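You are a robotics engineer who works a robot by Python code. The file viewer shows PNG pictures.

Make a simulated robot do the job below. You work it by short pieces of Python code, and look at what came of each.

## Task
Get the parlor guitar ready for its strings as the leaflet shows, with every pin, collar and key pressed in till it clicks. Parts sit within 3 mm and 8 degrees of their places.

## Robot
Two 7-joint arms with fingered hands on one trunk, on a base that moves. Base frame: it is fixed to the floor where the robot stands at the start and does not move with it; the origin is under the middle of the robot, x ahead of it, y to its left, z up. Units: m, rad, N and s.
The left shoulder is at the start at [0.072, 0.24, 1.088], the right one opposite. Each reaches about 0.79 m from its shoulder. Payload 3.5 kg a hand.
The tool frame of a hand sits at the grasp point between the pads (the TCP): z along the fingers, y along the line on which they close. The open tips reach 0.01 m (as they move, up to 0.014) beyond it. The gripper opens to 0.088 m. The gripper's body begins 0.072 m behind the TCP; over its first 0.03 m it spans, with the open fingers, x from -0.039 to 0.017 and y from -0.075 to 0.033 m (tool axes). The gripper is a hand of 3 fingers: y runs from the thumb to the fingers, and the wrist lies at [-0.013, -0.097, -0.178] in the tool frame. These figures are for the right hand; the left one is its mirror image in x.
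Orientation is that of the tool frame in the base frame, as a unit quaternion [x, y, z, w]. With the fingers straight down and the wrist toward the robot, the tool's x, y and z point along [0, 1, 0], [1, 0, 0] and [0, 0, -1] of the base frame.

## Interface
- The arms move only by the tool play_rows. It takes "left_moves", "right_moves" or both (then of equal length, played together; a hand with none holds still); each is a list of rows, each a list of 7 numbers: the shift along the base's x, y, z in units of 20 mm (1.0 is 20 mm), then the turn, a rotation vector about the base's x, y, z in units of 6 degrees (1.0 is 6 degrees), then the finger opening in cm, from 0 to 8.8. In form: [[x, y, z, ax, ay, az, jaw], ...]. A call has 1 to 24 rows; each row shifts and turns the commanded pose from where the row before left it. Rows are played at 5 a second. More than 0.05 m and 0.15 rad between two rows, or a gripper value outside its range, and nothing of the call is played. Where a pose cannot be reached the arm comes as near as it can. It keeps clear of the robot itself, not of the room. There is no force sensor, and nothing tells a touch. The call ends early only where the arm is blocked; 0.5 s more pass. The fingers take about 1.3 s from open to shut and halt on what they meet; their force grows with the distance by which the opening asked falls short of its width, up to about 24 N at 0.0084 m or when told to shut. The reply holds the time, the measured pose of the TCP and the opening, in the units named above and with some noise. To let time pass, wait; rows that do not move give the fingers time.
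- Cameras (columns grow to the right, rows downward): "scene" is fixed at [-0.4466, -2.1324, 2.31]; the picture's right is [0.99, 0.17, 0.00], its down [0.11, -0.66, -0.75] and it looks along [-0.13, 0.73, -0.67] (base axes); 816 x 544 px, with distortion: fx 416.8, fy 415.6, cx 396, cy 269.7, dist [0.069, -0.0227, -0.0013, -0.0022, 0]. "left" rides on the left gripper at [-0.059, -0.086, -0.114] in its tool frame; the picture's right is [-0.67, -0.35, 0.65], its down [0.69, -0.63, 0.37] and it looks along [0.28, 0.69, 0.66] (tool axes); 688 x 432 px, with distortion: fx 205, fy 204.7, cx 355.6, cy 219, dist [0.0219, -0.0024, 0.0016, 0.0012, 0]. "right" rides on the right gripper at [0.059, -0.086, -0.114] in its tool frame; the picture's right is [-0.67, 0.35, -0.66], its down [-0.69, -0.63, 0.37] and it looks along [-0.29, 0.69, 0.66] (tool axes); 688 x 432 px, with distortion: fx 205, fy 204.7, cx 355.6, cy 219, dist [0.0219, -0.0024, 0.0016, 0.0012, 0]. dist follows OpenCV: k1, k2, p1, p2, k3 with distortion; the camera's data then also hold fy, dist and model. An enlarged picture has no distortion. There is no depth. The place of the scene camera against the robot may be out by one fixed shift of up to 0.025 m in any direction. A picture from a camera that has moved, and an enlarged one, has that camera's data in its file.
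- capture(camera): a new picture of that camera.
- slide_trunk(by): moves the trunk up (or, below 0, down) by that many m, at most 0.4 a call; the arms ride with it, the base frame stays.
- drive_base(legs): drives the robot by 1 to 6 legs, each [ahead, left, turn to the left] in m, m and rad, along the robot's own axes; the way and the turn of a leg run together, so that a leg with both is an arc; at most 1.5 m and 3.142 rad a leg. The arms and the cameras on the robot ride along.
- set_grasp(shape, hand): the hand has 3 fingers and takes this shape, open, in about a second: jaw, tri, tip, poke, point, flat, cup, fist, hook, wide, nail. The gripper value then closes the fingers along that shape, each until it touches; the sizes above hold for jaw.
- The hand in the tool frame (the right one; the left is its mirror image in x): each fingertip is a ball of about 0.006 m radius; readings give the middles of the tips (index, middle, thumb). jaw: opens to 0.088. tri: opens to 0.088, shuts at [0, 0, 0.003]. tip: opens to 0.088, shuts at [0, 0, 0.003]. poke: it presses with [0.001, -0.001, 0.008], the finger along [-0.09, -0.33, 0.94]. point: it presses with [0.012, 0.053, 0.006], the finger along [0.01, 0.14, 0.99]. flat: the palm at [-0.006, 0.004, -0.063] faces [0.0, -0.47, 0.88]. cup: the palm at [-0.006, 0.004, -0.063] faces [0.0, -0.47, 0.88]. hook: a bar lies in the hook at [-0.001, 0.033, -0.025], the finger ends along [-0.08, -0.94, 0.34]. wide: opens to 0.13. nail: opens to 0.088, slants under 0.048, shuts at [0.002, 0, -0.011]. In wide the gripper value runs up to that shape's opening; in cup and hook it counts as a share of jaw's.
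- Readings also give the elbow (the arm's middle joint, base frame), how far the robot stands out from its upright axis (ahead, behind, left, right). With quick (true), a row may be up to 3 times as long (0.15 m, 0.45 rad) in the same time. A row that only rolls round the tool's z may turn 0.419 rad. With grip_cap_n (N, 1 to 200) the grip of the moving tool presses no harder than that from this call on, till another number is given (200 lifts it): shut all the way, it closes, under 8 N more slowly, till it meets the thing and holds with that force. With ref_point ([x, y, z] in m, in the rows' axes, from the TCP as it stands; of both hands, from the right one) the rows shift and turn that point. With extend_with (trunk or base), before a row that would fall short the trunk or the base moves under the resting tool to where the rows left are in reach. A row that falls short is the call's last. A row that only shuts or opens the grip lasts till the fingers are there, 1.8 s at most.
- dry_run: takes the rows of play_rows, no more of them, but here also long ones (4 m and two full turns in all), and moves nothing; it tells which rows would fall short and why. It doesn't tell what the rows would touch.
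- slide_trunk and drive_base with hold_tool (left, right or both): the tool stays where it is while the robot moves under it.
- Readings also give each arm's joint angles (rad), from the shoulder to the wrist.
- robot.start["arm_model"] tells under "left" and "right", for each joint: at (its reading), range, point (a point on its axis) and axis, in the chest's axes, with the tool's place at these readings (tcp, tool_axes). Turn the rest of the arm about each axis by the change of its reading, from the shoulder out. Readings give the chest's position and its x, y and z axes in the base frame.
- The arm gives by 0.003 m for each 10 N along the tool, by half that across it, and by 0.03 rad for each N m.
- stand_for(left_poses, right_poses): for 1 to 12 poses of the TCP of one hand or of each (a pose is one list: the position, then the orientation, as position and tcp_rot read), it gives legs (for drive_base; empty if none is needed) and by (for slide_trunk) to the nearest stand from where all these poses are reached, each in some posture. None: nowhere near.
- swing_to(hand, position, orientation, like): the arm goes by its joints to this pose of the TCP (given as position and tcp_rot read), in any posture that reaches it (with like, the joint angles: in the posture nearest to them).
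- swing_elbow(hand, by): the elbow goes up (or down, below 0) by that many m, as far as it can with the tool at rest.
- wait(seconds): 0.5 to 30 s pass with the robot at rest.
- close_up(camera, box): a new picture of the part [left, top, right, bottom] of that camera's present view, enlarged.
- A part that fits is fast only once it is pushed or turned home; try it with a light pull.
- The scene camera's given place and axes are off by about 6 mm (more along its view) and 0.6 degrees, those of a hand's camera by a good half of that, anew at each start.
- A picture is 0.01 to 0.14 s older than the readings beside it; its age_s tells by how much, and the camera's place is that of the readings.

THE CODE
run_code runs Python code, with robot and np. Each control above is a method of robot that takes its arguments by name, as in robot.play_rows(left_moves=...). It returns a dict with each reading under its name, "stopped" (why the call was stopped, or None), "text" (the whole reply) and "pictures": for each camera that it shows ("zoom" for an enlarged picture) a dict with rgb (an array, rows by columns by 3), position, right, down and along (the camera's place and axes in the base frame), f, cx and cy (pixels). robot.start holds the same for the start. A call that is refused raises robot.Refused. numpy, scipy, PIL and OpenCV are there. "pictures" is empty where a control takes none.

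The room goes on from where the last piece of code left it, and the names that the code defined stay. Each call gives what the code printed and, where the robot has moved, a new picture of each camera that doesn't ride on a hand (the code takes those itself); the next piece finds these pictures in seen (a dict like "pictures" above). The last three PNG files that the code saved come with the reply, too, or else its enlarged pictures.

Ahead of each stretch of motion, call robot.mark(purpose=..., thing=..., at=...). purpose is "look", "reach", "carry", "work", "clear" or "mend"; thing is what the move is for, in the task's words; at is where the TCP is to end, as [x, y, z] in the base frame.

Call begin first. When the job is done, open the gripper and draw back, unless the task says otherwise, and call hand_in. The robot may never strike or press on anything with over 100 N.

Request:
begin()

```text
The code runs in /workdir/runs/start0.
time_s: 0.0
left_position: [0.3717, 0.3694, 1.1564]
left_tcp_rot: [0.707, 0.707, 0.001, 0.0]
left_opening: 0.0874
left_shape: jaw
left_fingertips: [[-0.0053, 0.0484, 0.0024], [0.009, 0.0501, 0.0035], [0.0002, -0.0498, 0.0007]]
left_joint angles: [0.04, 1.747, 1.019, 2.072, 2.471, -2.082, 1.367]
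left_elbow: [0.1041, 0.5342, 1.1627]
right_position: [0.4043, -0.0204, 1.1017]
right_tcp_rot: [0.707, 0.707, -0.001, -0.001]
right_opening: 0.0876
right_shape: jaw
right_fingertips: [[0.0051, 0.0488, 0.0023], [-0.009, 0.0504, 0.0029], [-0.0001, -0.0498, 0.001]]
right_joint angles: [2.283, 0.911, -1.292, 2.14, -2.211, 1.957, -2.042]
right_elbow: [0.3264, -0.3227, 1.2857]
trunk travel left (down, up): [-0.175, 0.28]
robot x, y, heading: [-0.0008, -0.0015, -0.005]
stands out: [0.468, 0.23, 0.602, 0.375]
chest position: [0.0355, 0.0014, 1.0946]
chest axes: [[0.9782, -0.0003, -0.2076], [0.0, 1.0, -0.0013], [0.2076, 0.0013, 0.9782]]
at 0 s; pictures: scene
```

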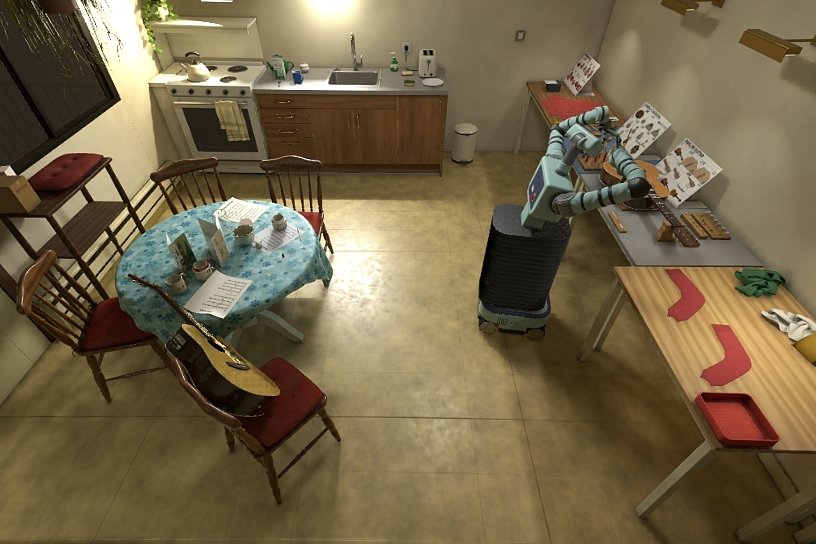

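```python
from PIL import Image
import numpy as np
print(robot.start.keys())
def save(p,name):
    Image.fromarray(np.asarray(p['rgb']).astype(np.uint8)).save(name)
r=robot.close_up(camera="scene",box=[570,90,770,270])
print(r['text']); print({k:v for k,v in r['pictures']['zoom'].items() if k!='rgb'}, r['pictures']['zoom']['rgb'].shape)
save(r['pictures']['zoom'],'a.png')
r=robot.capture(camera='left'); save(r['pictures']['left'],'l.png'); print(r['text']);print({k:v for k,v in r['pictures']['left'].items() if k!='rgb'})
r=robot.capture(camera='right'); save(r['pictures']['right'],'r.png');print({k:v for k,v in r['pictures']['right'].items() if k!='rgb'})
print(robot.start['arm_model'])
```

```text
dict_keys(['stopped', 'text', 'time_s', 'left_position', 'left_tcp_rot', 'left_opening', 'left_shape', 'left_fingertips', 'left_joint angles', 'left_elbow', 'right_position', 'right_tcp_rot', 'right_opening', 'right_shape', 'right_fingertips', 'right_joint angles', 'right_elbow', 'trunk travel left (down, up)', 'robot x, y, heading', 'stands out', 'chest position', 'chest axes', 'pictures', 'arm_model'])
3.06 times; it has an f, cx and cy of its own
{'position': array([-0.4466, -2.1324,  2.31  ]), 'right': array([0.9858, 0.1679, 0.    ]), 'down': array([ 0.1119, -0.6572, -0.7453]), 'along': array([-0.1251,  0.7348, -0.6667]), 'f': 1275.3, 'cx': -407.0, 'cy': 539.5, 'age_s': 0.132} (542, 816, 3)
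taken
{'position': array([0.2869, 0.3126, 1.2701]), 'right': array([-0.35  , -0.6709, -0.6538]), 'down': array([-0.6298,  0.6851, -0.3658]), 'along': array([ 0.6934,  0.2838, -0.6623]), 'f': 205.0, 'cx': 355.6, 'cy': 219.0, 'fy': 204.7, 'dist': array([ 0.0219, -0.0024,  0.0016,  0.0012,  0.    ]), 'model': 'radial', 'age_s': 0.115}
{'position': array([0.3182, 0.0391, 1.216 ]), 'right': array([ 0.35  , -0.6692,  0.6555]), 'down': array([-0.6289, -0.6865, -0.3649]), 'along': array([ 0.6942, -0.2846, -0.6611]), 'f': 205.0, 'cx': 355.6, 'cy': 219.0, 'fy': 204.7, 'dist': array([ 0.0219, -0.0024,  0.0016,  0.0012,  0.    ]), 'model': 'radial', 'age_s': 0.135}
{'left': {'at': [0.03979, 1.7469, 1.0191, 2.07153, 2.47104, -2.08218, 1.36607], 'range': [[-1.15192, 2.96706], [-0.40143, 2.56563], [-2.56563, 2.56563], [0.03491, 2.51327], [-2.86234, 2.86234], [-2.86234, 2.86234], [-3.00197, 3.00197]], 'point': [[0.0367, 0.1716, 0.0009], [0.0375, 0.239, 0.001], [0.0379, 0.3279, 0.017], [0.0528, 0.5309, 0.079], [0.0987, 0.4979, 0.1566], [0.1815, 0.3794, 0.2865], [0.223, 0.3795, 0.2505]], 'axis': [[0.0011, -0.955, -0.2967], [0.9991, -0.0115, 0.0407], [-0.0042, -0.9843, -0.1765], [0.8729, 0.0825, -0.4808], [-0.4259, 0.6095, -0.6687], [-0.9332, -0.1755, -0.3135], [-0.7558, -0.0012, 0.6549]], 'slides': [False, False, False, False, False, False, False], 'tcp': [0.3135, 0.367, 0.1329], 'tool_axes': [[0.0, 1.0, 0.0018], [0.9778, -0.0003, 0.2095], [0.2095, 0.0018, -0.9778]]}, 'right': {'at': [2.28341, 0.91193, -1.29067, 2.14047, -2.21116, 1.95669, -2.04169], 'range': [[-1.15192, 2.96706], [-0.40143, 2.56563], [-2.56563, 2.56563], [0.03491, 2.51327], [-2.86234, 2.86234], [-2.86234, 2.86234], [-3.00197, 3.00197]], 'point': [[0.0368, -0.1744, 0.0005], [0.0518, -0.2321, 0.0319], [0.1076, -0.2675, 0.0936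], [0.2446, -0.3234, 0.2465], [0.251, -0.2284, 0.2585], [0.2248, -0.0368, 0.2383], [0.2664, -0.0368, 0.2023]], 'axis': [[-0.0006, -0.9557, 0.2943], [0.6559, -0.2225, -0.7213], [0.6176, -0.3913, 0.6823], [-0.7503, -0.033, 0.6603], [-0.1345, 0.9855, -0.1037], [-0.1285, 0.3943, -0.91], [0.7551, 0.0017, -0.6556]], 'slides': [False, False, False, False, False, False, False], 'tcp': [0.3567, -0.0238, 0.0846], 'tool_axes': [[-0.0008, 1.0, 0.0016], [0.978, 0.0004, 0.2085], [0.2085, 0.0017, -0.978]]}}
at 0 s; pictures: a.png, l.png, r.png
```

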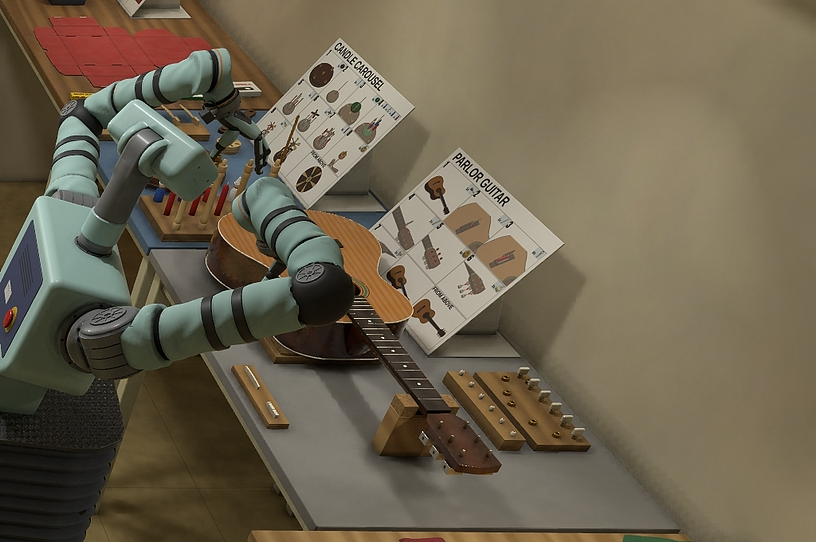

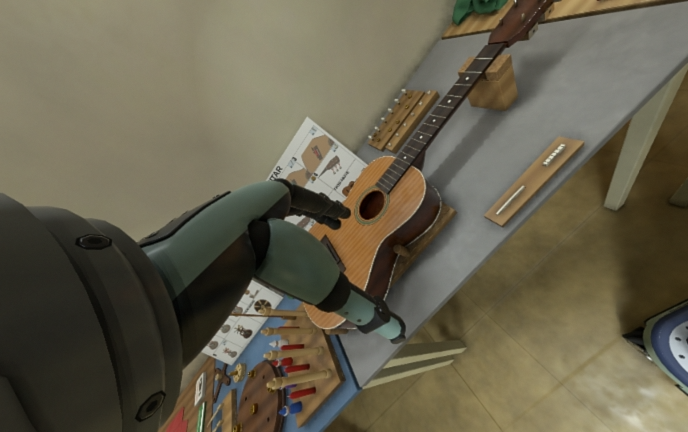

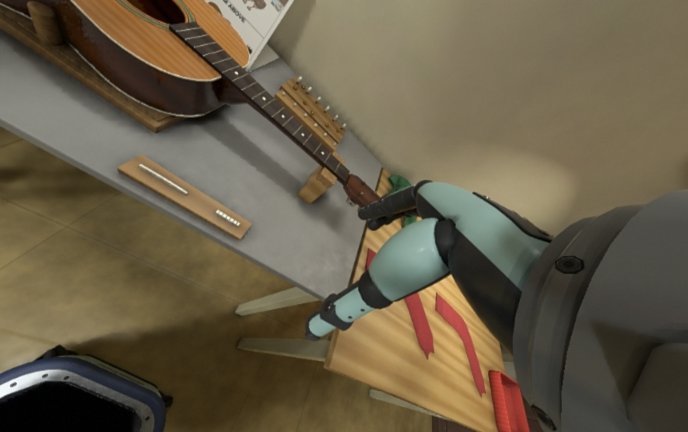

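```python
def zoom(cam,box,name):
    r=robot.close_up(camera=cam,box=box); p=r['pictures']['zoom']; save(p,name); print(r['text'],p['rgb'].shape); return p
z1=zoom('scene',[650,130,735,215],'a.png')
z2=zoom('scene',[645,195,745,260],'b.png')
z3=zoom('scene',[595,190,665,240],'c.png')
```

```text
6.48 times; it has an f, cx and cy of its own (542, 816, 3)
8.46 times; it has an f, cx and cy of its own (542, 816, 3)
10.92 times; it has an f, cx and cy of its own (542, 816, 3)
at 0 s; pictures: a.png, b.png, c.png
```

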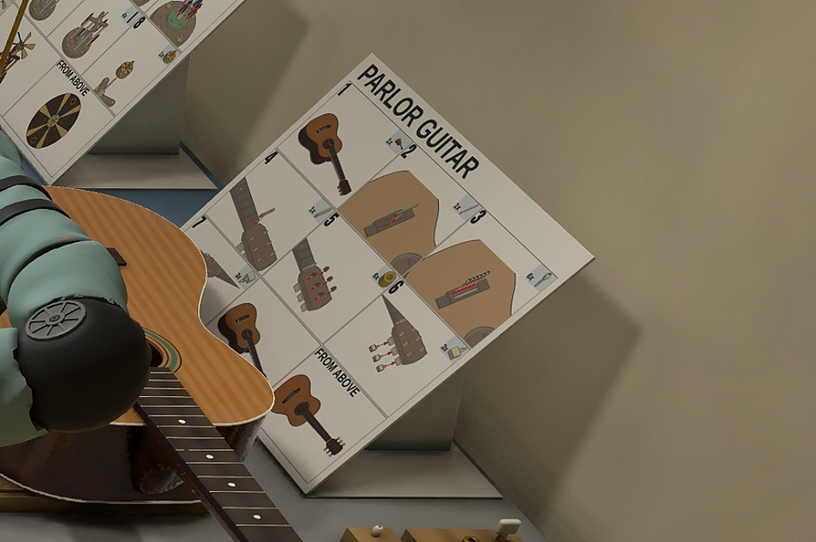

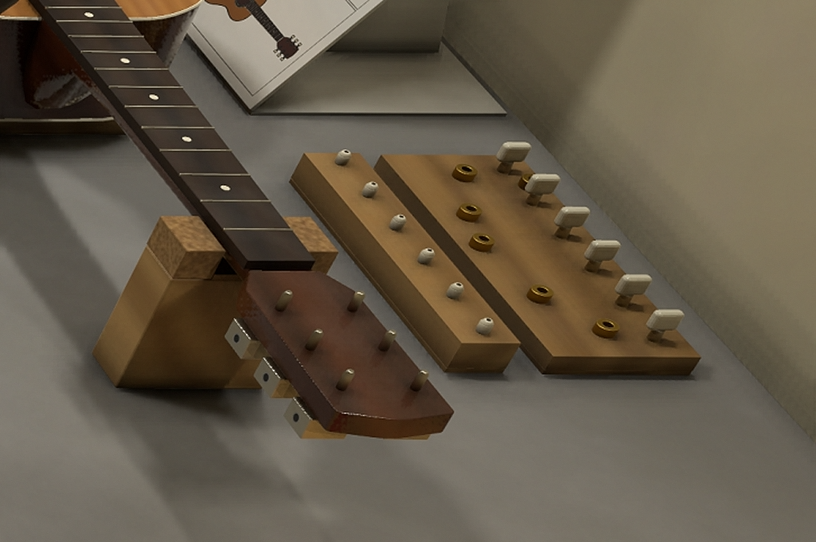

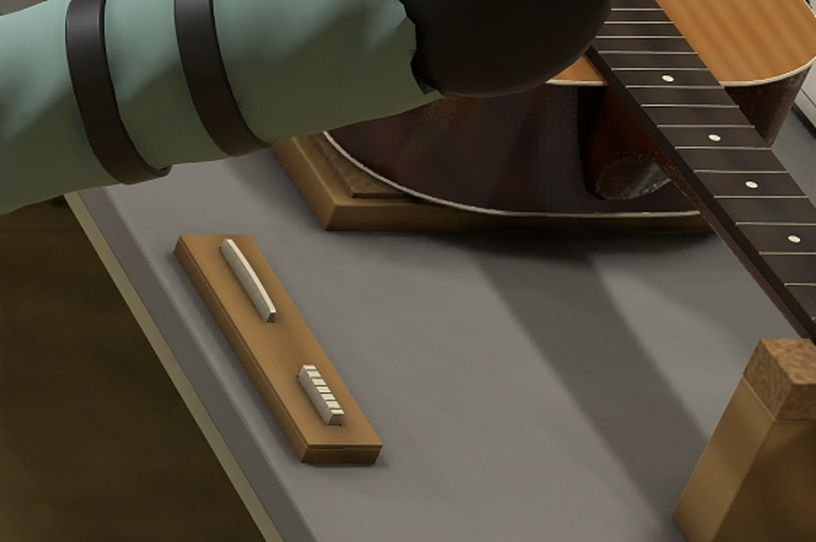

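```python
import cv2
src=np.float32([[372,53],[595,258],[305,497],[123,302]])
# lower-left corner is hidden; approximated
def rectify(img,src,W,H):
    M=cv2.getPerspectiveTransform(np.float32(src),np.float32([[0,0],[W,0],[W,H],[0,H]]))
    return cv2.warpPerspective(img,M,(W,H),flags=cv2.INTER_CUBIC)
Image.fromarray(rectify(z1['rgb'],src,1100,1400)).save('a.png')
zl=zoom('left',[255,105,375,215],'b.png')
zr=zoom('right',[170,0,310,90],'c.png')
```

```text
3.95 times; it has an f, cx and cy of its own (433, 688, 3)
4.89 times; it has an f, cx and cy of its own (433, 688, 3)
at 0 s; pictures: a.png, b.png, c.png
```

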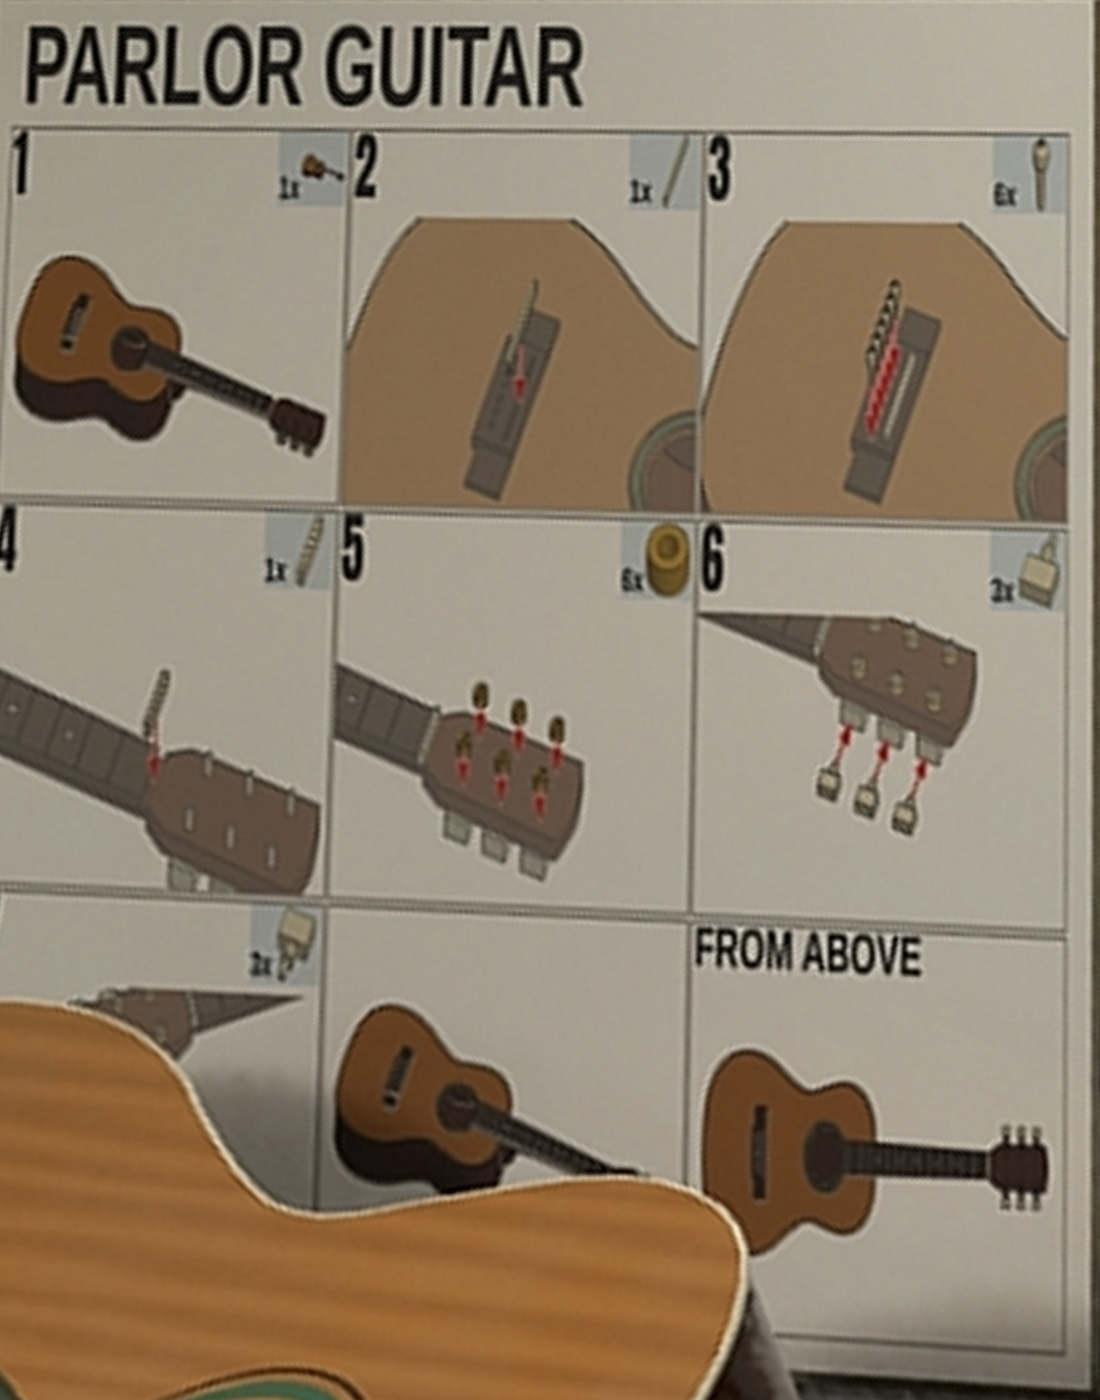

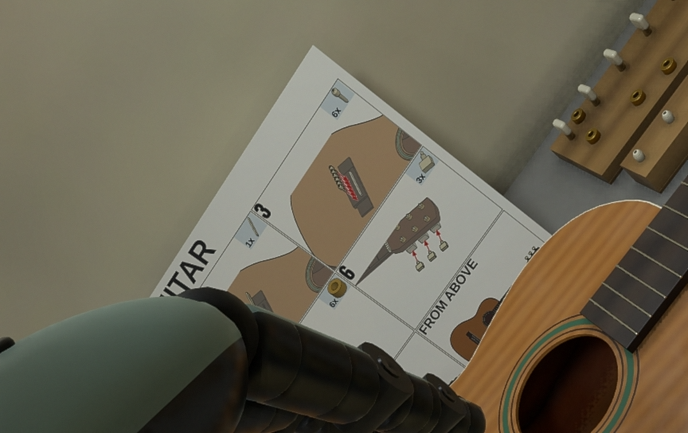

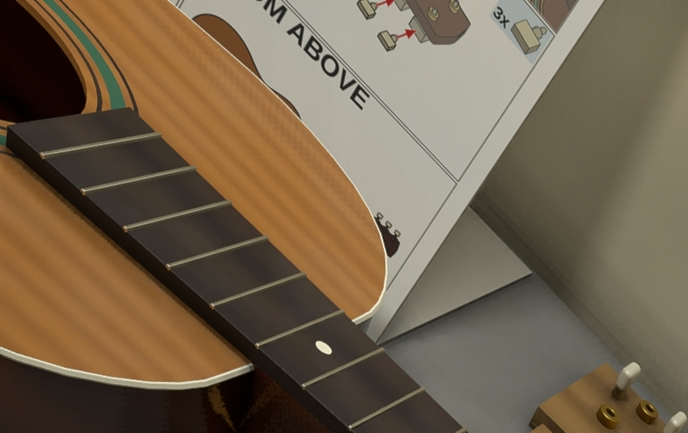

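```python
import pickle, json
from scipy.spatial.transform import Rotation as Rot
PICS={}
def keep(p,name,rd=None):
    PICS[name]=p; 
    Image.fromarray(np.asarray(p['rgb']).astype(np.uint8)).save(name+'.png')
def zoom(cam,box,name,show=True):
    r=robot.close_up(camera=cam,box=[float(b) for b in box]); p=r['pictures']['zoom']; p['cam']=cam; PICS[name]=p
    if show: save(p,name+'.png')
    return p
def ray(p,u,v):
    if 'dist' in p and p['dist'] is not None:
        K=np.array([[p['f'],0,p['cx']],[0,p.get('fy',p['f']),p['cy']],[0,0,1]])
        x,y=cv2.undistortPoints(np.array([[[u,v]]],float),K,np.array(p['dist']))[0,0]
    else:
        x=(u-p['cx'])/p['f']; y=(v-p['cy'])/p['f']
    d=np.array(p['along'])+x*np.array(p['right'])+y*np.array(p['down'])
    return np.array(p['position']),d/np.linalg.norm(d)
def proj(p,X):
    X=np.atleast_2d(X)-np.array(p['position'])
    c=np.stack([X@p['right'],X@p['down'],X@p['along']],1)
    if 'dist' in p and p['dist'] is not None:
        K=np.array([[p['f'],0,p['cx']],[0,p.get('fy',p['f']),p['cy']],[0,0,1]])
        return cv2.projectPoints(c,np.zeros(3),np.zeros(3),K,np.array(p['dist']))[0][:,0]
    return np.stack([p['cx']+p['f']*c[:,0]/c[:,2],p['cy']+p['f']*c[:,1]/c[:,2]],1)
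def tri(obs):
    A=np.zeros((3,3));b=np.zeros(3);rs=[]
    for n,u,v in obs:
        o,d=ray(PICS[n] if isinstance(n,str) else n,u,v); M=np.eye(3)-np.outer(d,d);A+=M;b+=M@o;rs.append((o,M))
    X=np.linalg.solve(A,b)
    return X,[round(float(np.linalg.norm(M@(X-o)))*1000,1) for o,M in rs]
def onz(n,u,v,z):
    o,d=ray(PICS[n] if isinstance(n,str) else n,u,v); return o+d*(z-o[2])/d[2]
PICS['s_head']=z2; PICS['s_sad']=z3
np.set_printoptions(precision=4,suppress=True,linewidth=160)
zoom('right',[110,145,260,245],'r_sad'); zoom('left',[475,130,595,230],'l_sad'); zoom('left',[470,0,580,70],'l_head')
print({k:v for k,v in PICS['r_sad'].items() if k!='rgb'})
```

```text
{'position': array([0.3182, 0.0391, 1.216 ]), 'right': array([ 0.35  , -0.6692,  0.6555]), 'down': array([-0.6289, -0.6865, -0.3649]), 'along': array([ 0.6942, -0.2846, -0.6611]), 'f': 891.0, 'cx': 1073.4, 'cy': 320.8, 'age_s': 0.135, 'cam': 'right'}
at 0 s; pictures: r_sad.png, l_sad.png, l_head.png
```

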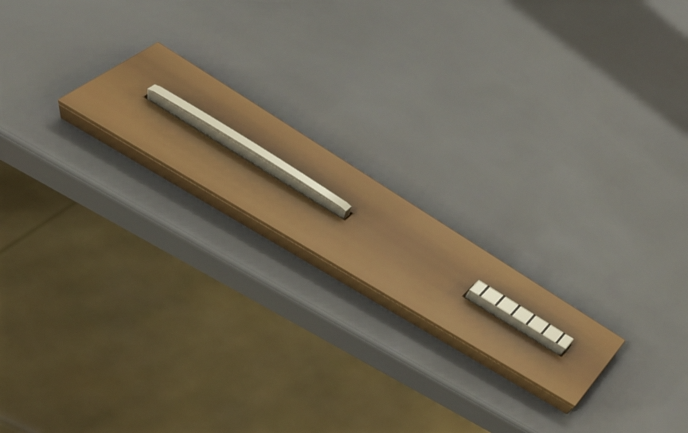

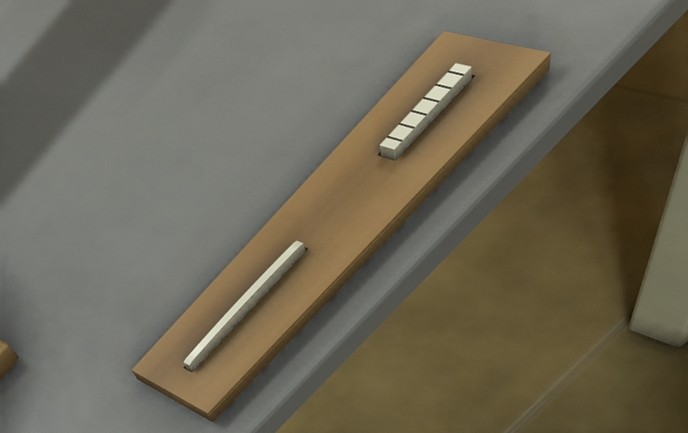

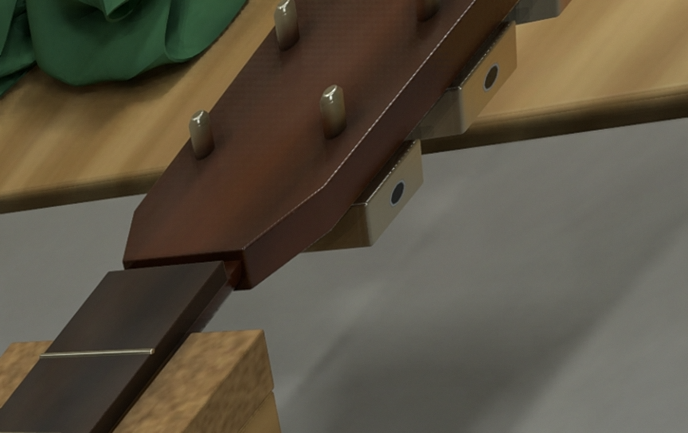

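```python
zoom('right',[255,70,370,150],'r_tray'); zoom('left',[350,80,460,160],'l_tray'); zoom('left',[290,215,400,295],'l_bridge')
```

```text
at 0 s; pictures: r_tray.png, l_tray.png, l_bridge.png
```

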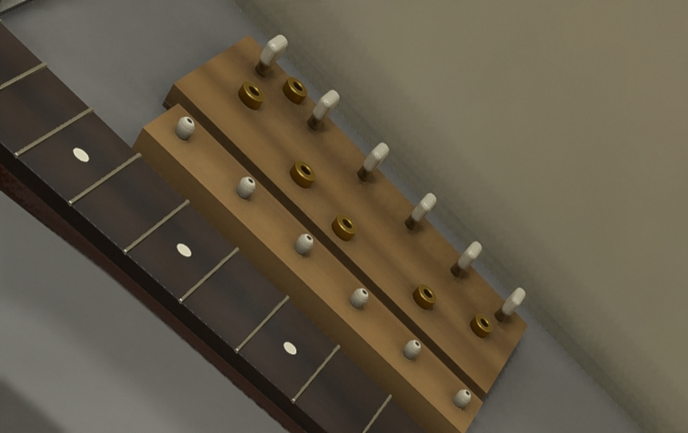

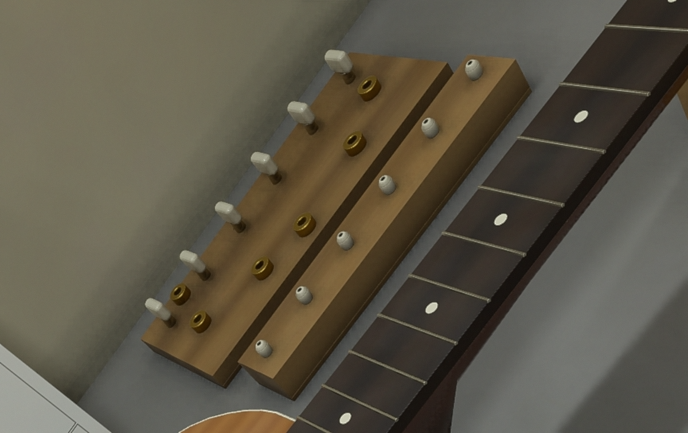

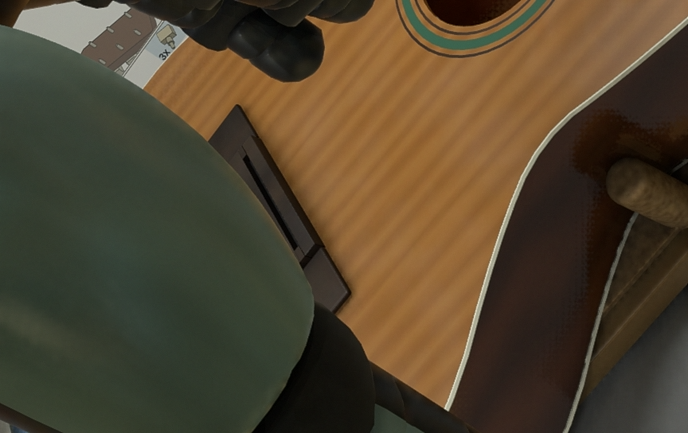

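```python
def T(name,*obs):
    X,e=tri(obs); print(name,X,e); return X
T('sadtray c1',('r_sad',158,43),('l_sad',133,372))
T('sadtray c2',('r_sad',58,102),('l_sad',211,415))
T('sadtray c3',('r_sad',625,342),('l_sad',444,32))
T('sadtray c4',('r_sad',575,405),('l_sad',551,53))
T('saddle end1',('r_sad',153,88),('l_sad',189,361))
T('saddle end2',('r_sad',347,206),('l_sad',299,243))
T('nut end1',('r_sad',474,284),('l_sad',388,148))
T('nut end2',('r_sad',569,343),('l_sad',463,66))
pr=[(189,121),(250,181),(308,237),(363,291),(416,342),(466,392)]
pl=[(260,345),(300,291),(341,236),(384,179),(427,123),(471,64)]
ps=[(346,152),(372,184),(400,217),(428,251),(458,286),(488,321)]
for a,b,c in zip(pr,pl,ps):
    X=T('pin',('r_tray',*a),('l_tray',*b)); print(proj(z2,X),c)
cr=[(253,90),(296,86),(304,169),(346,223),(427,292),(484,322)]
cl=[(199,319),(178,291),(261,265),(303,221),(353,140),(368,85)]
for a,b in zip(cr,cl): T('collar',('r_tray',*a),('l_tray',*b))
kr=[(274,49),(327,103),(377,156),(424,206),(469,254),(514,301)]
kl=[(157,309),(193,261),(228,213),(264,163),(301,113),(339,62)]
for a,b in zip(kr,kl): T('key',('r_tray',*a),('l_tray',*b))
```

```text
sadtray c1 [0.5004 0.2495 0.8003] [1.3, 1.3]
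sadtray c2 [0.4612 0.2431 0.8006] [1.2, 1.2]
sadtray c3 [0.5298 0.0541 0.8015] [2.7, 2.7]
sadtray c4 [0.491  0.0489 0.8034] [2.1, 2.1]
saddle end1 [0.483  0.2315 0.8087] [1.9, 1.9]
saddle end2 [0.494  0.1634 0.8084] [1.8, 1.8]
nut end1 [0.5014 0.1118 0.8097] [1.8, 1.8]
nut end2 [0.5079 0.0693 0.8101] [2.2, 2.2]
pin [0.8919 0.2593 0.8223] [3.2, 3.2]
[[292.3711 191.0907]] (346, 152)
pin [0.8979 0.2202 0.8225] [3.7, 3.7]
[[318.692  222.4218]] (372, 184)
pin [0.903  0.1812 0.8233] [4.0, 4.0]
[[344.7499 253.3754]] (400, 217)
pin [0.9066 0.1421 0.825 ] [4.4, 4.4]
[[369.6659 284.2   ]] (428, 251)
pin [0.9127 0.1035 0.8248] [4.2, 4.2]
[[397.587  317.6976]] (458, 286)
pin [0.918  0.0645 0.8251] [4.9, 4.9]
[[425.4319 351.6276]] (488, 321)
collar [0.9775 0.27   0.812 ] [3.8, 3.8]
collar [1.02   0.2649 0.8118] [4.7, 4.7]
collar [0.9627 0.219  0.8128] [4.2, 4.2]
collar [0.9598 0.1823 0.8124] [4.6, 4.6]
collar [0.978  0.125  0.8126] [4.9, 4.9]
collar [1.0082 0.0904 0.812 ] [5.2, 5.2]
key [1.0131 0.2839 0.8201] [4.1, 4.1]
key [1.0171 0.2442 0.8213] [3.9, 3.9]
key [1.0248 0.2053 0.8201] [4.3, 4.3]
key [1.0291 0.1663 0.821 ] [4.9, 4.9]
key [1.0338 0.1276 0.8213] [5.3, 5.3]
key [1.0414 0.0879 0.8201] [5.3, 5.3]
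at 0 s; pictures: none, as the robot has not moved
```

```python
zoom('right',[290,150,400,230],'r_head'); zoom('scene',[465,195,665,370],'s_base'); zoom('scene',[595,150,685,215],'s_body')
```

```text
at 0 s; pictures: r_head.png, s_base.png, s_body.png
```

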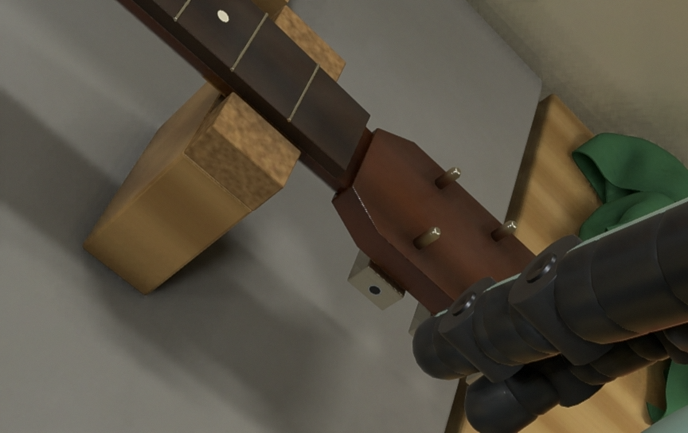

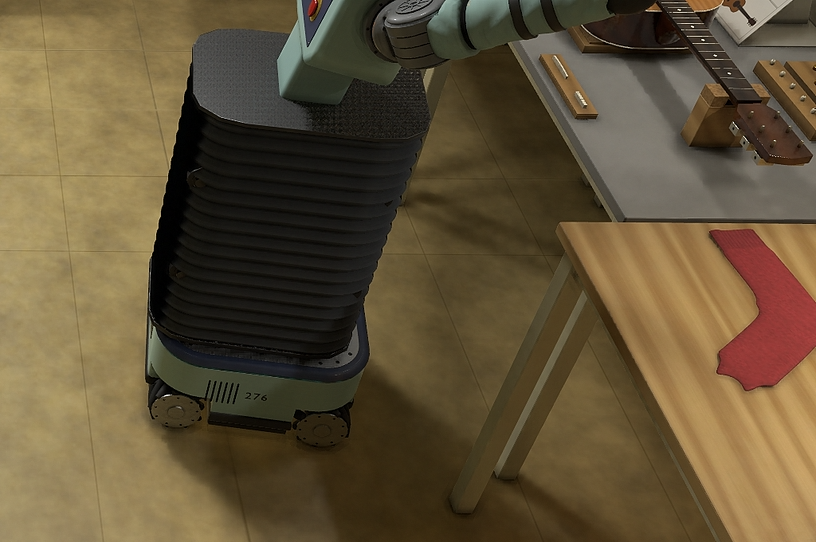

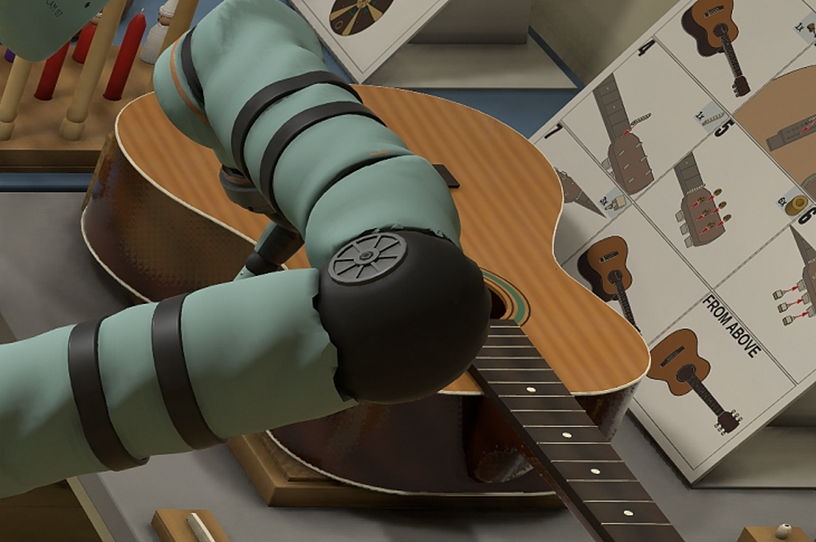

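```python
zoom('right',[290,275,400,345],'r_thumb'); zoom('left',[300,135,360,185],'l_leaf6'); zoom('right',[215,0,275,35],'r_leaf6')
```

```text
at 0 s; pictures: r_thumb.png, l_leaf6.png, r_leaf6.png
```

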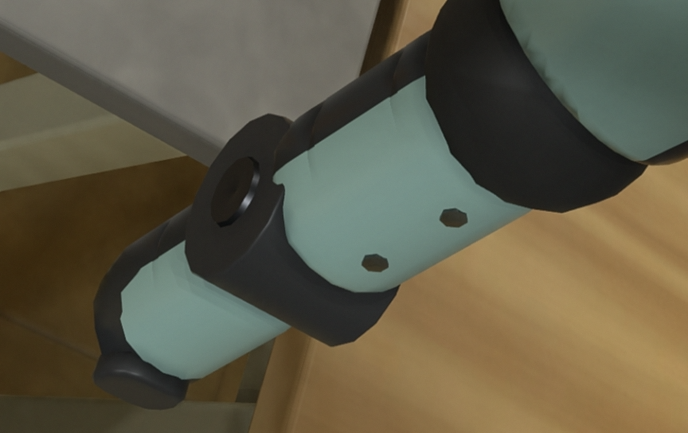

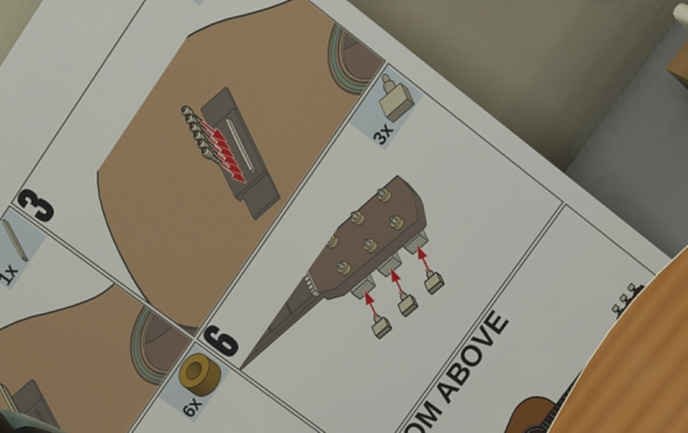

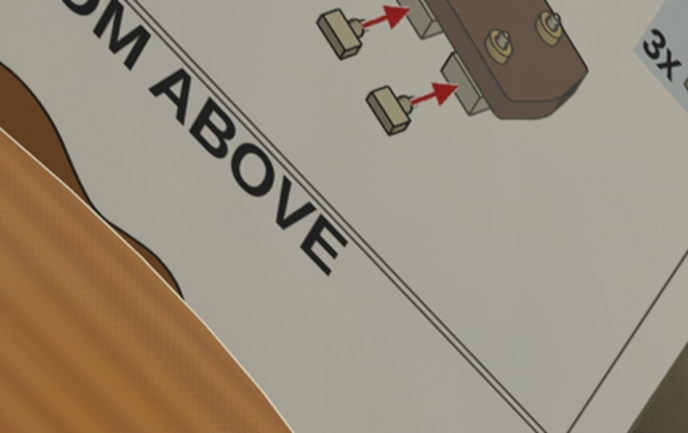

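```python
T('fb end near',('r_head',346,170),('l_head',222,261))
T('fb end far',('r_head',370,117),('l_head',108,271))
T('head start near',('r_head',352,184),('l_head',244,250))
T('head start far',('r_head',376,129),('l_head',124,257))
T('post n1 top',('r_head',436,232),('l_head',332,89))
T('post f1 top',('r_head',456,172),('l_head',199,114))
T('hole n1',('r_head',375,290),('l_head',397,193))
T('dot a',('r_tray',81,155),('l_tray',432,308))
T('dot b',('r_tray',184,250),('l_tray',501,219))
T('dot c',('r_tray',290,348),('l_tray',581,117))
for uv in [(246,150),(303,257),(238,104),(351,293)]: print('bridge',onz('l_bridge',*uv,0.915))
print('table edge',onz('s_base',622,219,0.79),onz('s_base',510,42,0.79), 'wood table',onz('s_base',557,224,0.79))
print('base front',onz('s_base',369,345,0.25),onz('s_base',430,120,0.85),onz('s_base',420,60,0.85),onz('s_base',190,85,0.85))
qd=[0.7071,0.7071,0,0]
for P in ([1.04,0.09,0.83],[0.92,0.1,0.83],[0.49,0.2,0.81],[0.7,0.55,0.93]):
    print(P,robot.stand_for(left_poses=[P+qd])['text'],'|',robot.stand_for(right_poses=[P+qd])['text'])
```

```text
fb end near [ 0.7111 -0.0229  0.9104] [4.1, 4.1]
fb end far [ 0.7544 -0.0171  0.9093] [5.0, 5.0]
head start near [ 0.7093 -0.0292  0.9085] [3.9, 3.9]
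head start far [ 0.7532 -0.023   0.9086] [5.4, 5.4]
post n1 top [ 0.7145 -0.0703  0.9225] [5.0, 5.0]
post f1 top [ 0.7599 -0.0637  0.9217] [5.4, 5.4]
hole n1 [ 0.6978 -0.0726  0.8859] [4.5, 4.5]
dot a [0.6994 0.2121 0.9084] [2.5, 2.5]
dot b [0.7058 0.1669 0.9089] [2.9, 2.9]
dot c [0.7136 0.1166 0.9088] [3.1, 3.1]
bridge [0.6749 0.577  0.915 ]
bridge [0.595  0.5668 0.915 ]
bridge [0.705  0.5717 0.915 ]
bridge [0.5604 0.5493 0.915 ]
table edge [ 0.5452 -0.2065  0.79  ] [0.4521 0.3518 0.79  ] wood table [ 0.4281 -0.2401  0.79  ]
base front [ 0.252  -0.0541  0.25  ] [ 0.2207 -0.0457  0.85  ] [0.2284 0.1565 0.85  ] [-0.2228 -0.0069  0.85  ]
[1.04, 0.09, 0.83] legs: [[0.3, 0.0, 0.0], [0.0, 0.0, -0.262]]
by: -0.1 | legs: [[0.3, 0.15, 0.0], [0.0, 0.0, 0.262]]
by: -0.1
[0.92, 0.1, 0.83] legs: [[0.3, 0.075, 0.0]]
by: -0.1 | legs: [[0.3, 0.075, 0.0]]
by: -0.1
[0.49, 0.2, 0.81] legs: []
by: 0.0 | legs: [[0.0, 0.075, 0.0]]
by: 0.0
[0.7, 0.55, 0.93] legs: [[0.15, 0.075, 0.0]]
by: 0.0 | legs: [[0.225, 0.375, 0.0]]
by: -0.1
at 0 s; pictures: scene
```

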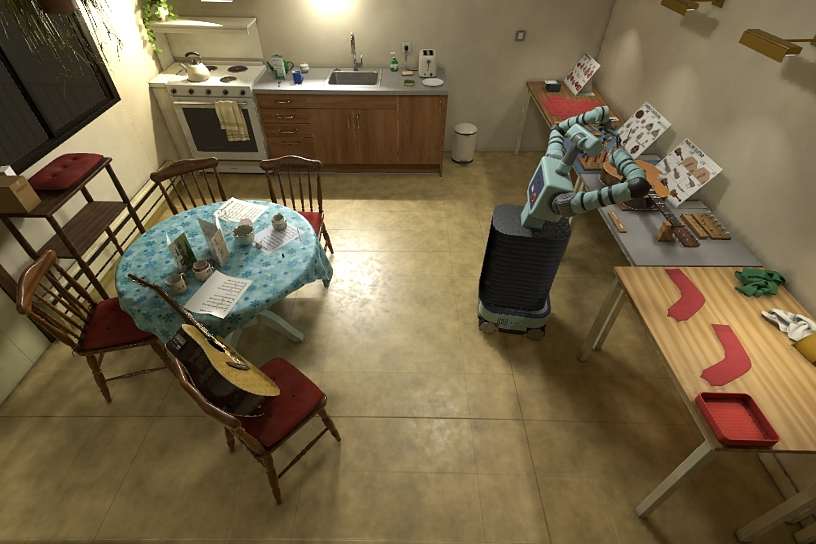

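```python
S=robot.start
def rows_to(p0,R0,p1,R1,jaw,n=1):
    d=(np.array(p1)-np.array(p0))/0.02/n
    rv=(R1*R0.inv()).as_rotvec()/np.radians(6)/n
    return [[*map(float,d),*map(float,rv),float(jaw)] for i in range(n)]
p0=np.array(S['left_position']);R0=Rot.from_quat(S['left_tcp_rot'])
for x in [0.7,0.75,0.8,0.85,0.9,0.95]:
    r=robot.dry_run(left_moves=rows_to(p0,R0,[x,0.24,0.83],R0,8,1))
    print(x,r['text'])
```

```text
0.7 every row is in reach
left fingertips at the last pose, as now bent (base frame): [[0.748, 0.234, 0.83], [0.749, 0.248, 0.829], [0.649, 0.239, 0.831]]
0.75 every row is in reach
left fingertips at the last pose, as now bent (base frame): [[0.798, 0.234, 0.83], [0.799, 0.248, 0.829], [0.699, 0.239, 0.831]]
0.8 left hand would fall short: row 1 (row 1: the arm is stretched; short by 0.03 m and 0.0 rad; the last pose is in reach with the trunk moved by -0.15 m; with extend_with the robot looks for a place from which the rows are in reach)
left fingertips at the last pose, as now bent (base frame): [[0.848, 0.234, 0.83], [0.849, 0.248, 0.829], [0.749, 0.239, 0.831]]
0.85 left hand would fall short: row 1 (row 1: the arm is stretched; short by 0.088 m and 0.0 rad; the last pose is in reach with the trunk moved by -0.15 m; with extend_with the robot looks for a place from which the rows are in reach)
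left fingertips at the last pose, as now bent (base frame): [[0.898, 0.234, 0.83], [0.899, 0.248, 0.829], [0.799, 0.239, 0.831]]
0.9 left hand would fall short: row 1 (row 1: the arm is stretched; short by 0.146 m and 0.0 rad; no clear posture reaches the last pose from here; it does with the base 0.1 m ahead and 0.0 to the left and the trunk moved by -0.15; with extend_with the robot looks for a place from which the rows are in reach)
left fingertips at the last pose, as now bent (base frame): [[0.948, 0.234, 0.83], [0.949, 0.248, 0.829], [0.849, 0.239, 0.831]]
0.95 left hand would fall short: row 1 (row 1: the arm is stretched; short by 0.2 m and 0.0 rad; no clear posture reaches the last pose from here; it does with the base 0.2 m ahead and 0.0 to the left and the trunk moved by -0.15; with extend_with the robot looks for a place from which the rows are in reach)
left fingertips at the last pose, as now bent (base frame): [[0.998, 0.234, 0.83], [0.999, 0.248, 0.829], [0.899, 0.239, 0.831]]
at 0 s; pictures: scene
```

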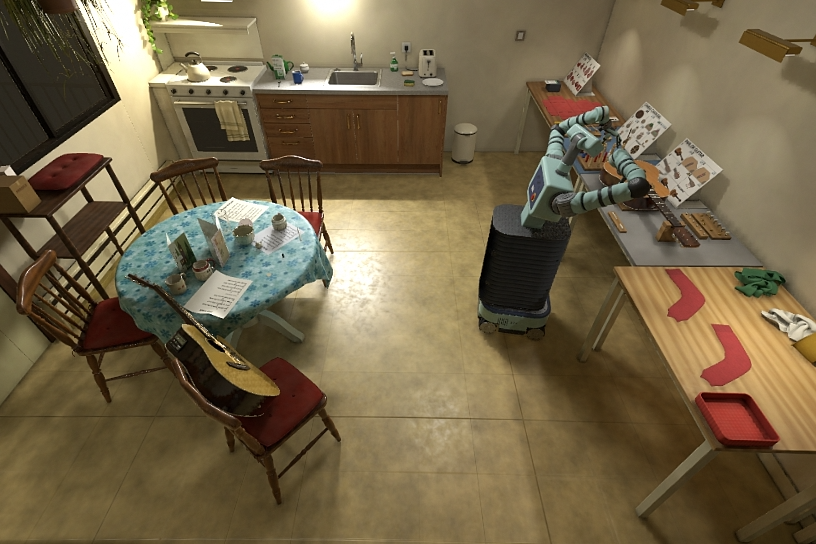

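```python
import time, os
print(os.cpu_count())
from scipy.optimize import least_squares
AM=robot.start['arm_model']
def rodr(a,t):
    K=np.array([[0,-a[2],a[1]],[a[2],0,-a[0]],[-a[1],a[0],0]]); return np.eye(3)+np.sin(t)*K+(1-np.cos(t))*K@K
_AM={h:dict(at=np.array(m['at']),P=np.array(m['point']),A=np.array(m['axis'])/np.linalg.norm(m['axis'],axis=1)[:,None],tcp=np.array(m['tcp']),R=Rot.from_matrix(np.array(m['tool_axes']).T).as_matrix(),rng=np.array(m['range'])) for h,m in AM.items()}
def fk(h,q,chest):
    m=_AM[h]; R=chest[1].copy(); t=chest[0].copy(); pts=[];axs=[]
    for i in range(7):
        pts.append(R@m['P'][i]+t); axs.append(R@m['A'][i])
        Ri=rodr(m['A'][i],q[i]-m['at'][i]); t=R@(m['P'][i]-Ri@m['P'][i])+t; R=R@Ri
    return R@m['tcp']+t,R@m['R'],np.array(pts),np.array(axs)
def chest_of(r): return np.array(r['chest position']),Rot.from_matrix(np.array(r['chest axes']).T).as_matrix()
for h in('left','right'):
    p,R,pts,ax=fk(h,S[h+'_joint angles'],chest_of(S)); print(h,p,S[h+'_position'],Rot.from_matrix(R).as_quat());print(pts)
def ik(h,p,R,chest,q0,iters=60):
    m=_AM[h]; q=np.array(q0,float)
    for k in range(iters):
        pp,RR,pts,ax=fk(h,q,chest)
        e=np.r_[p-pp,0.2*Rot.from_matrix(R@RR.T).as_rotvec()]
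        if np.linalg.norm(e)<2e-4: break
        J=np.vstack([np.cross(ax,pp-pts).T,0.2*ax.T])
        dq=J.T@np.linalg.solve(J@J.T+1e-4*np.eye(6),e)
        s=np.abs(dq).max(); 
        if s>0.4: dq*=0.4/s
        q=np.clip(q+dq,m['rng'][:,0],m['rng'][:,1])
    return q,np.linalg.norm(e)
# probe how the reach grows with the trunk low
for x in [0.86,0.87,0.88,0.89]:
    print(x,robot.dry_run(left_moves=rows_to(p0,R0,[x,0.24,0.83],R0,8,1))['text'][:230])
```

```text
2
left [0.3697 0.3683 1.159 ] [0.3717, 0.3694, 1.1564] [0.7071 0.7071 0.0008 0.0007]
[[0.0716 0.173  1.0876]
 [0.0724 0.2404 1.0875]
 [0.0761 0.3293 1.1029]
 [0.1036 0.5324 1.1602]
 [0.1646 0.4994 1.2267]
 [0.2725 0.381  1.3367]
 [0.3056 0.381  1.2928]]
right [ 0.4021 -0.0225  1.1027] [0.4043, -0.0204, 1.1017] [ 0.7071  0.7071 -0.0006  0.0002]
[[ 0.0716 -0.173   1.0877]
 [ 0.0928 -0.2307  1.1153]
 [ 0.1602 -0.2659  1.1641]
 [ 0.3261 -0.3215  1.2852]
 [ 0.3349 -0.2265  1.2954]
 [ 0.3052 -0.0349  1.2806]
 [ 0.3383 -0.0351  1.2367]]
0.86 left hand would fall short: row 1 (row 1: the arm is stretched; short by 0.099 m and 0.0 rad; no clear posture reaches the last pose from here; it does with the base 0.1 m ahead and 0.0 to the left and the trunk moved by -0.15; wi
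0.87 left hand would fall short: row 1 (row 1: the arm is stretched; short by 0.112 m and 0.0 rad; no clear posture reaches the last pose from here; it does with the base 0.1 m ahead and 0.0 to the left and the trunk moved by -0.15; wi
0.88 left hand would fall short: row 1 (row 1: the arm is stretched; short by 0.122 m and 0.0 rad; no clear posture reaches the last pose from here; it does with the base 0.1 m ahead and 0.0 to the left and the trunk moved by -0.15; wi
0.89 left hand would fall short: row 1 (row 1: the arm is stretched; short by 0.133 m and 0.0 rad; no clear posture reaches the last pose from here; it does with the base 0.1 m ahead and 0.0 to the left and the trunk moved by -0.15; wi
at 0 s; pictures: scene
```

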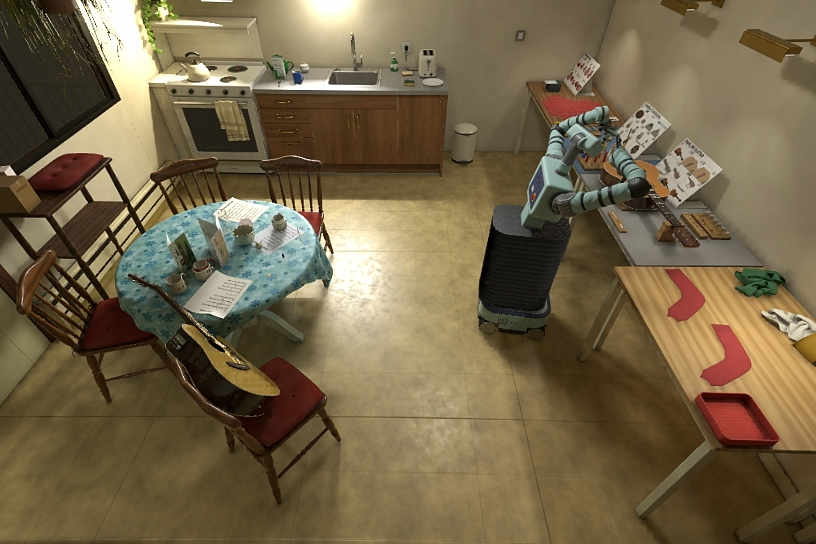

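```python
for i in range(4):
    r=robot.capture(camera='right'); p=r['pictures']['right']
    print([k for k in r.keys()], p['position'],p['right'],p['along'],p['age_s'])
    time.sleep(0.2)
r=robot.dry_run(left_moves=[[0,0,0,0,0,0,8]]); print(r.keys(), r['text'])
print([m for m in dir(robot) if not m.startswith('_')])
zoom('left',[600,280,688,400],'l_base');zoom('right',[0,330,190,432],'r_base')
```

```text
['stopped', 'text', 'taken', 'pictures'] [0.3182 0.0391 1.216 ] [ 0.35   -0.6692  0.6555] [ 0.6942 -0.2846 -0.6611] 0.135
['stopped', 'text', 'taken', 'pictures'] [0.3182 0.0391 1.216 ] [ 0.35   -0.6692  0.6555] [ 0.6942 -0.2846 -0.6611] 0.135
['stopped', 'text', 'taken', 'pictures'] [0.3182 0.0391 1.216 ] [ 0.35   -0.6692  0.6555] [ 0.6942 -0.2846 -0.6611] 0.135
['stopped', 'text', 'taken', 'pictures'] [0.3182 0.0391 1.216 ] [ 0.35   -0.6692  0.6555] [ 0.6942 -0.2846 -0.6611] 0.135
dict_keys(['stopped', 'text', 'every row is in reach', 'left fingertips at the last pose, as now bent (base frame)', 'pictures']) every row is in reach
left fingertips at the last pose, as now bent (base frame): [[0.42, 0.364, 1.156], [0.421, 0.378, 1.155], [0.321, 0.369, 1.157]]
['Refused', 'start']
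at 0 s; pictures: scene, l_base.png, r_base.png
```

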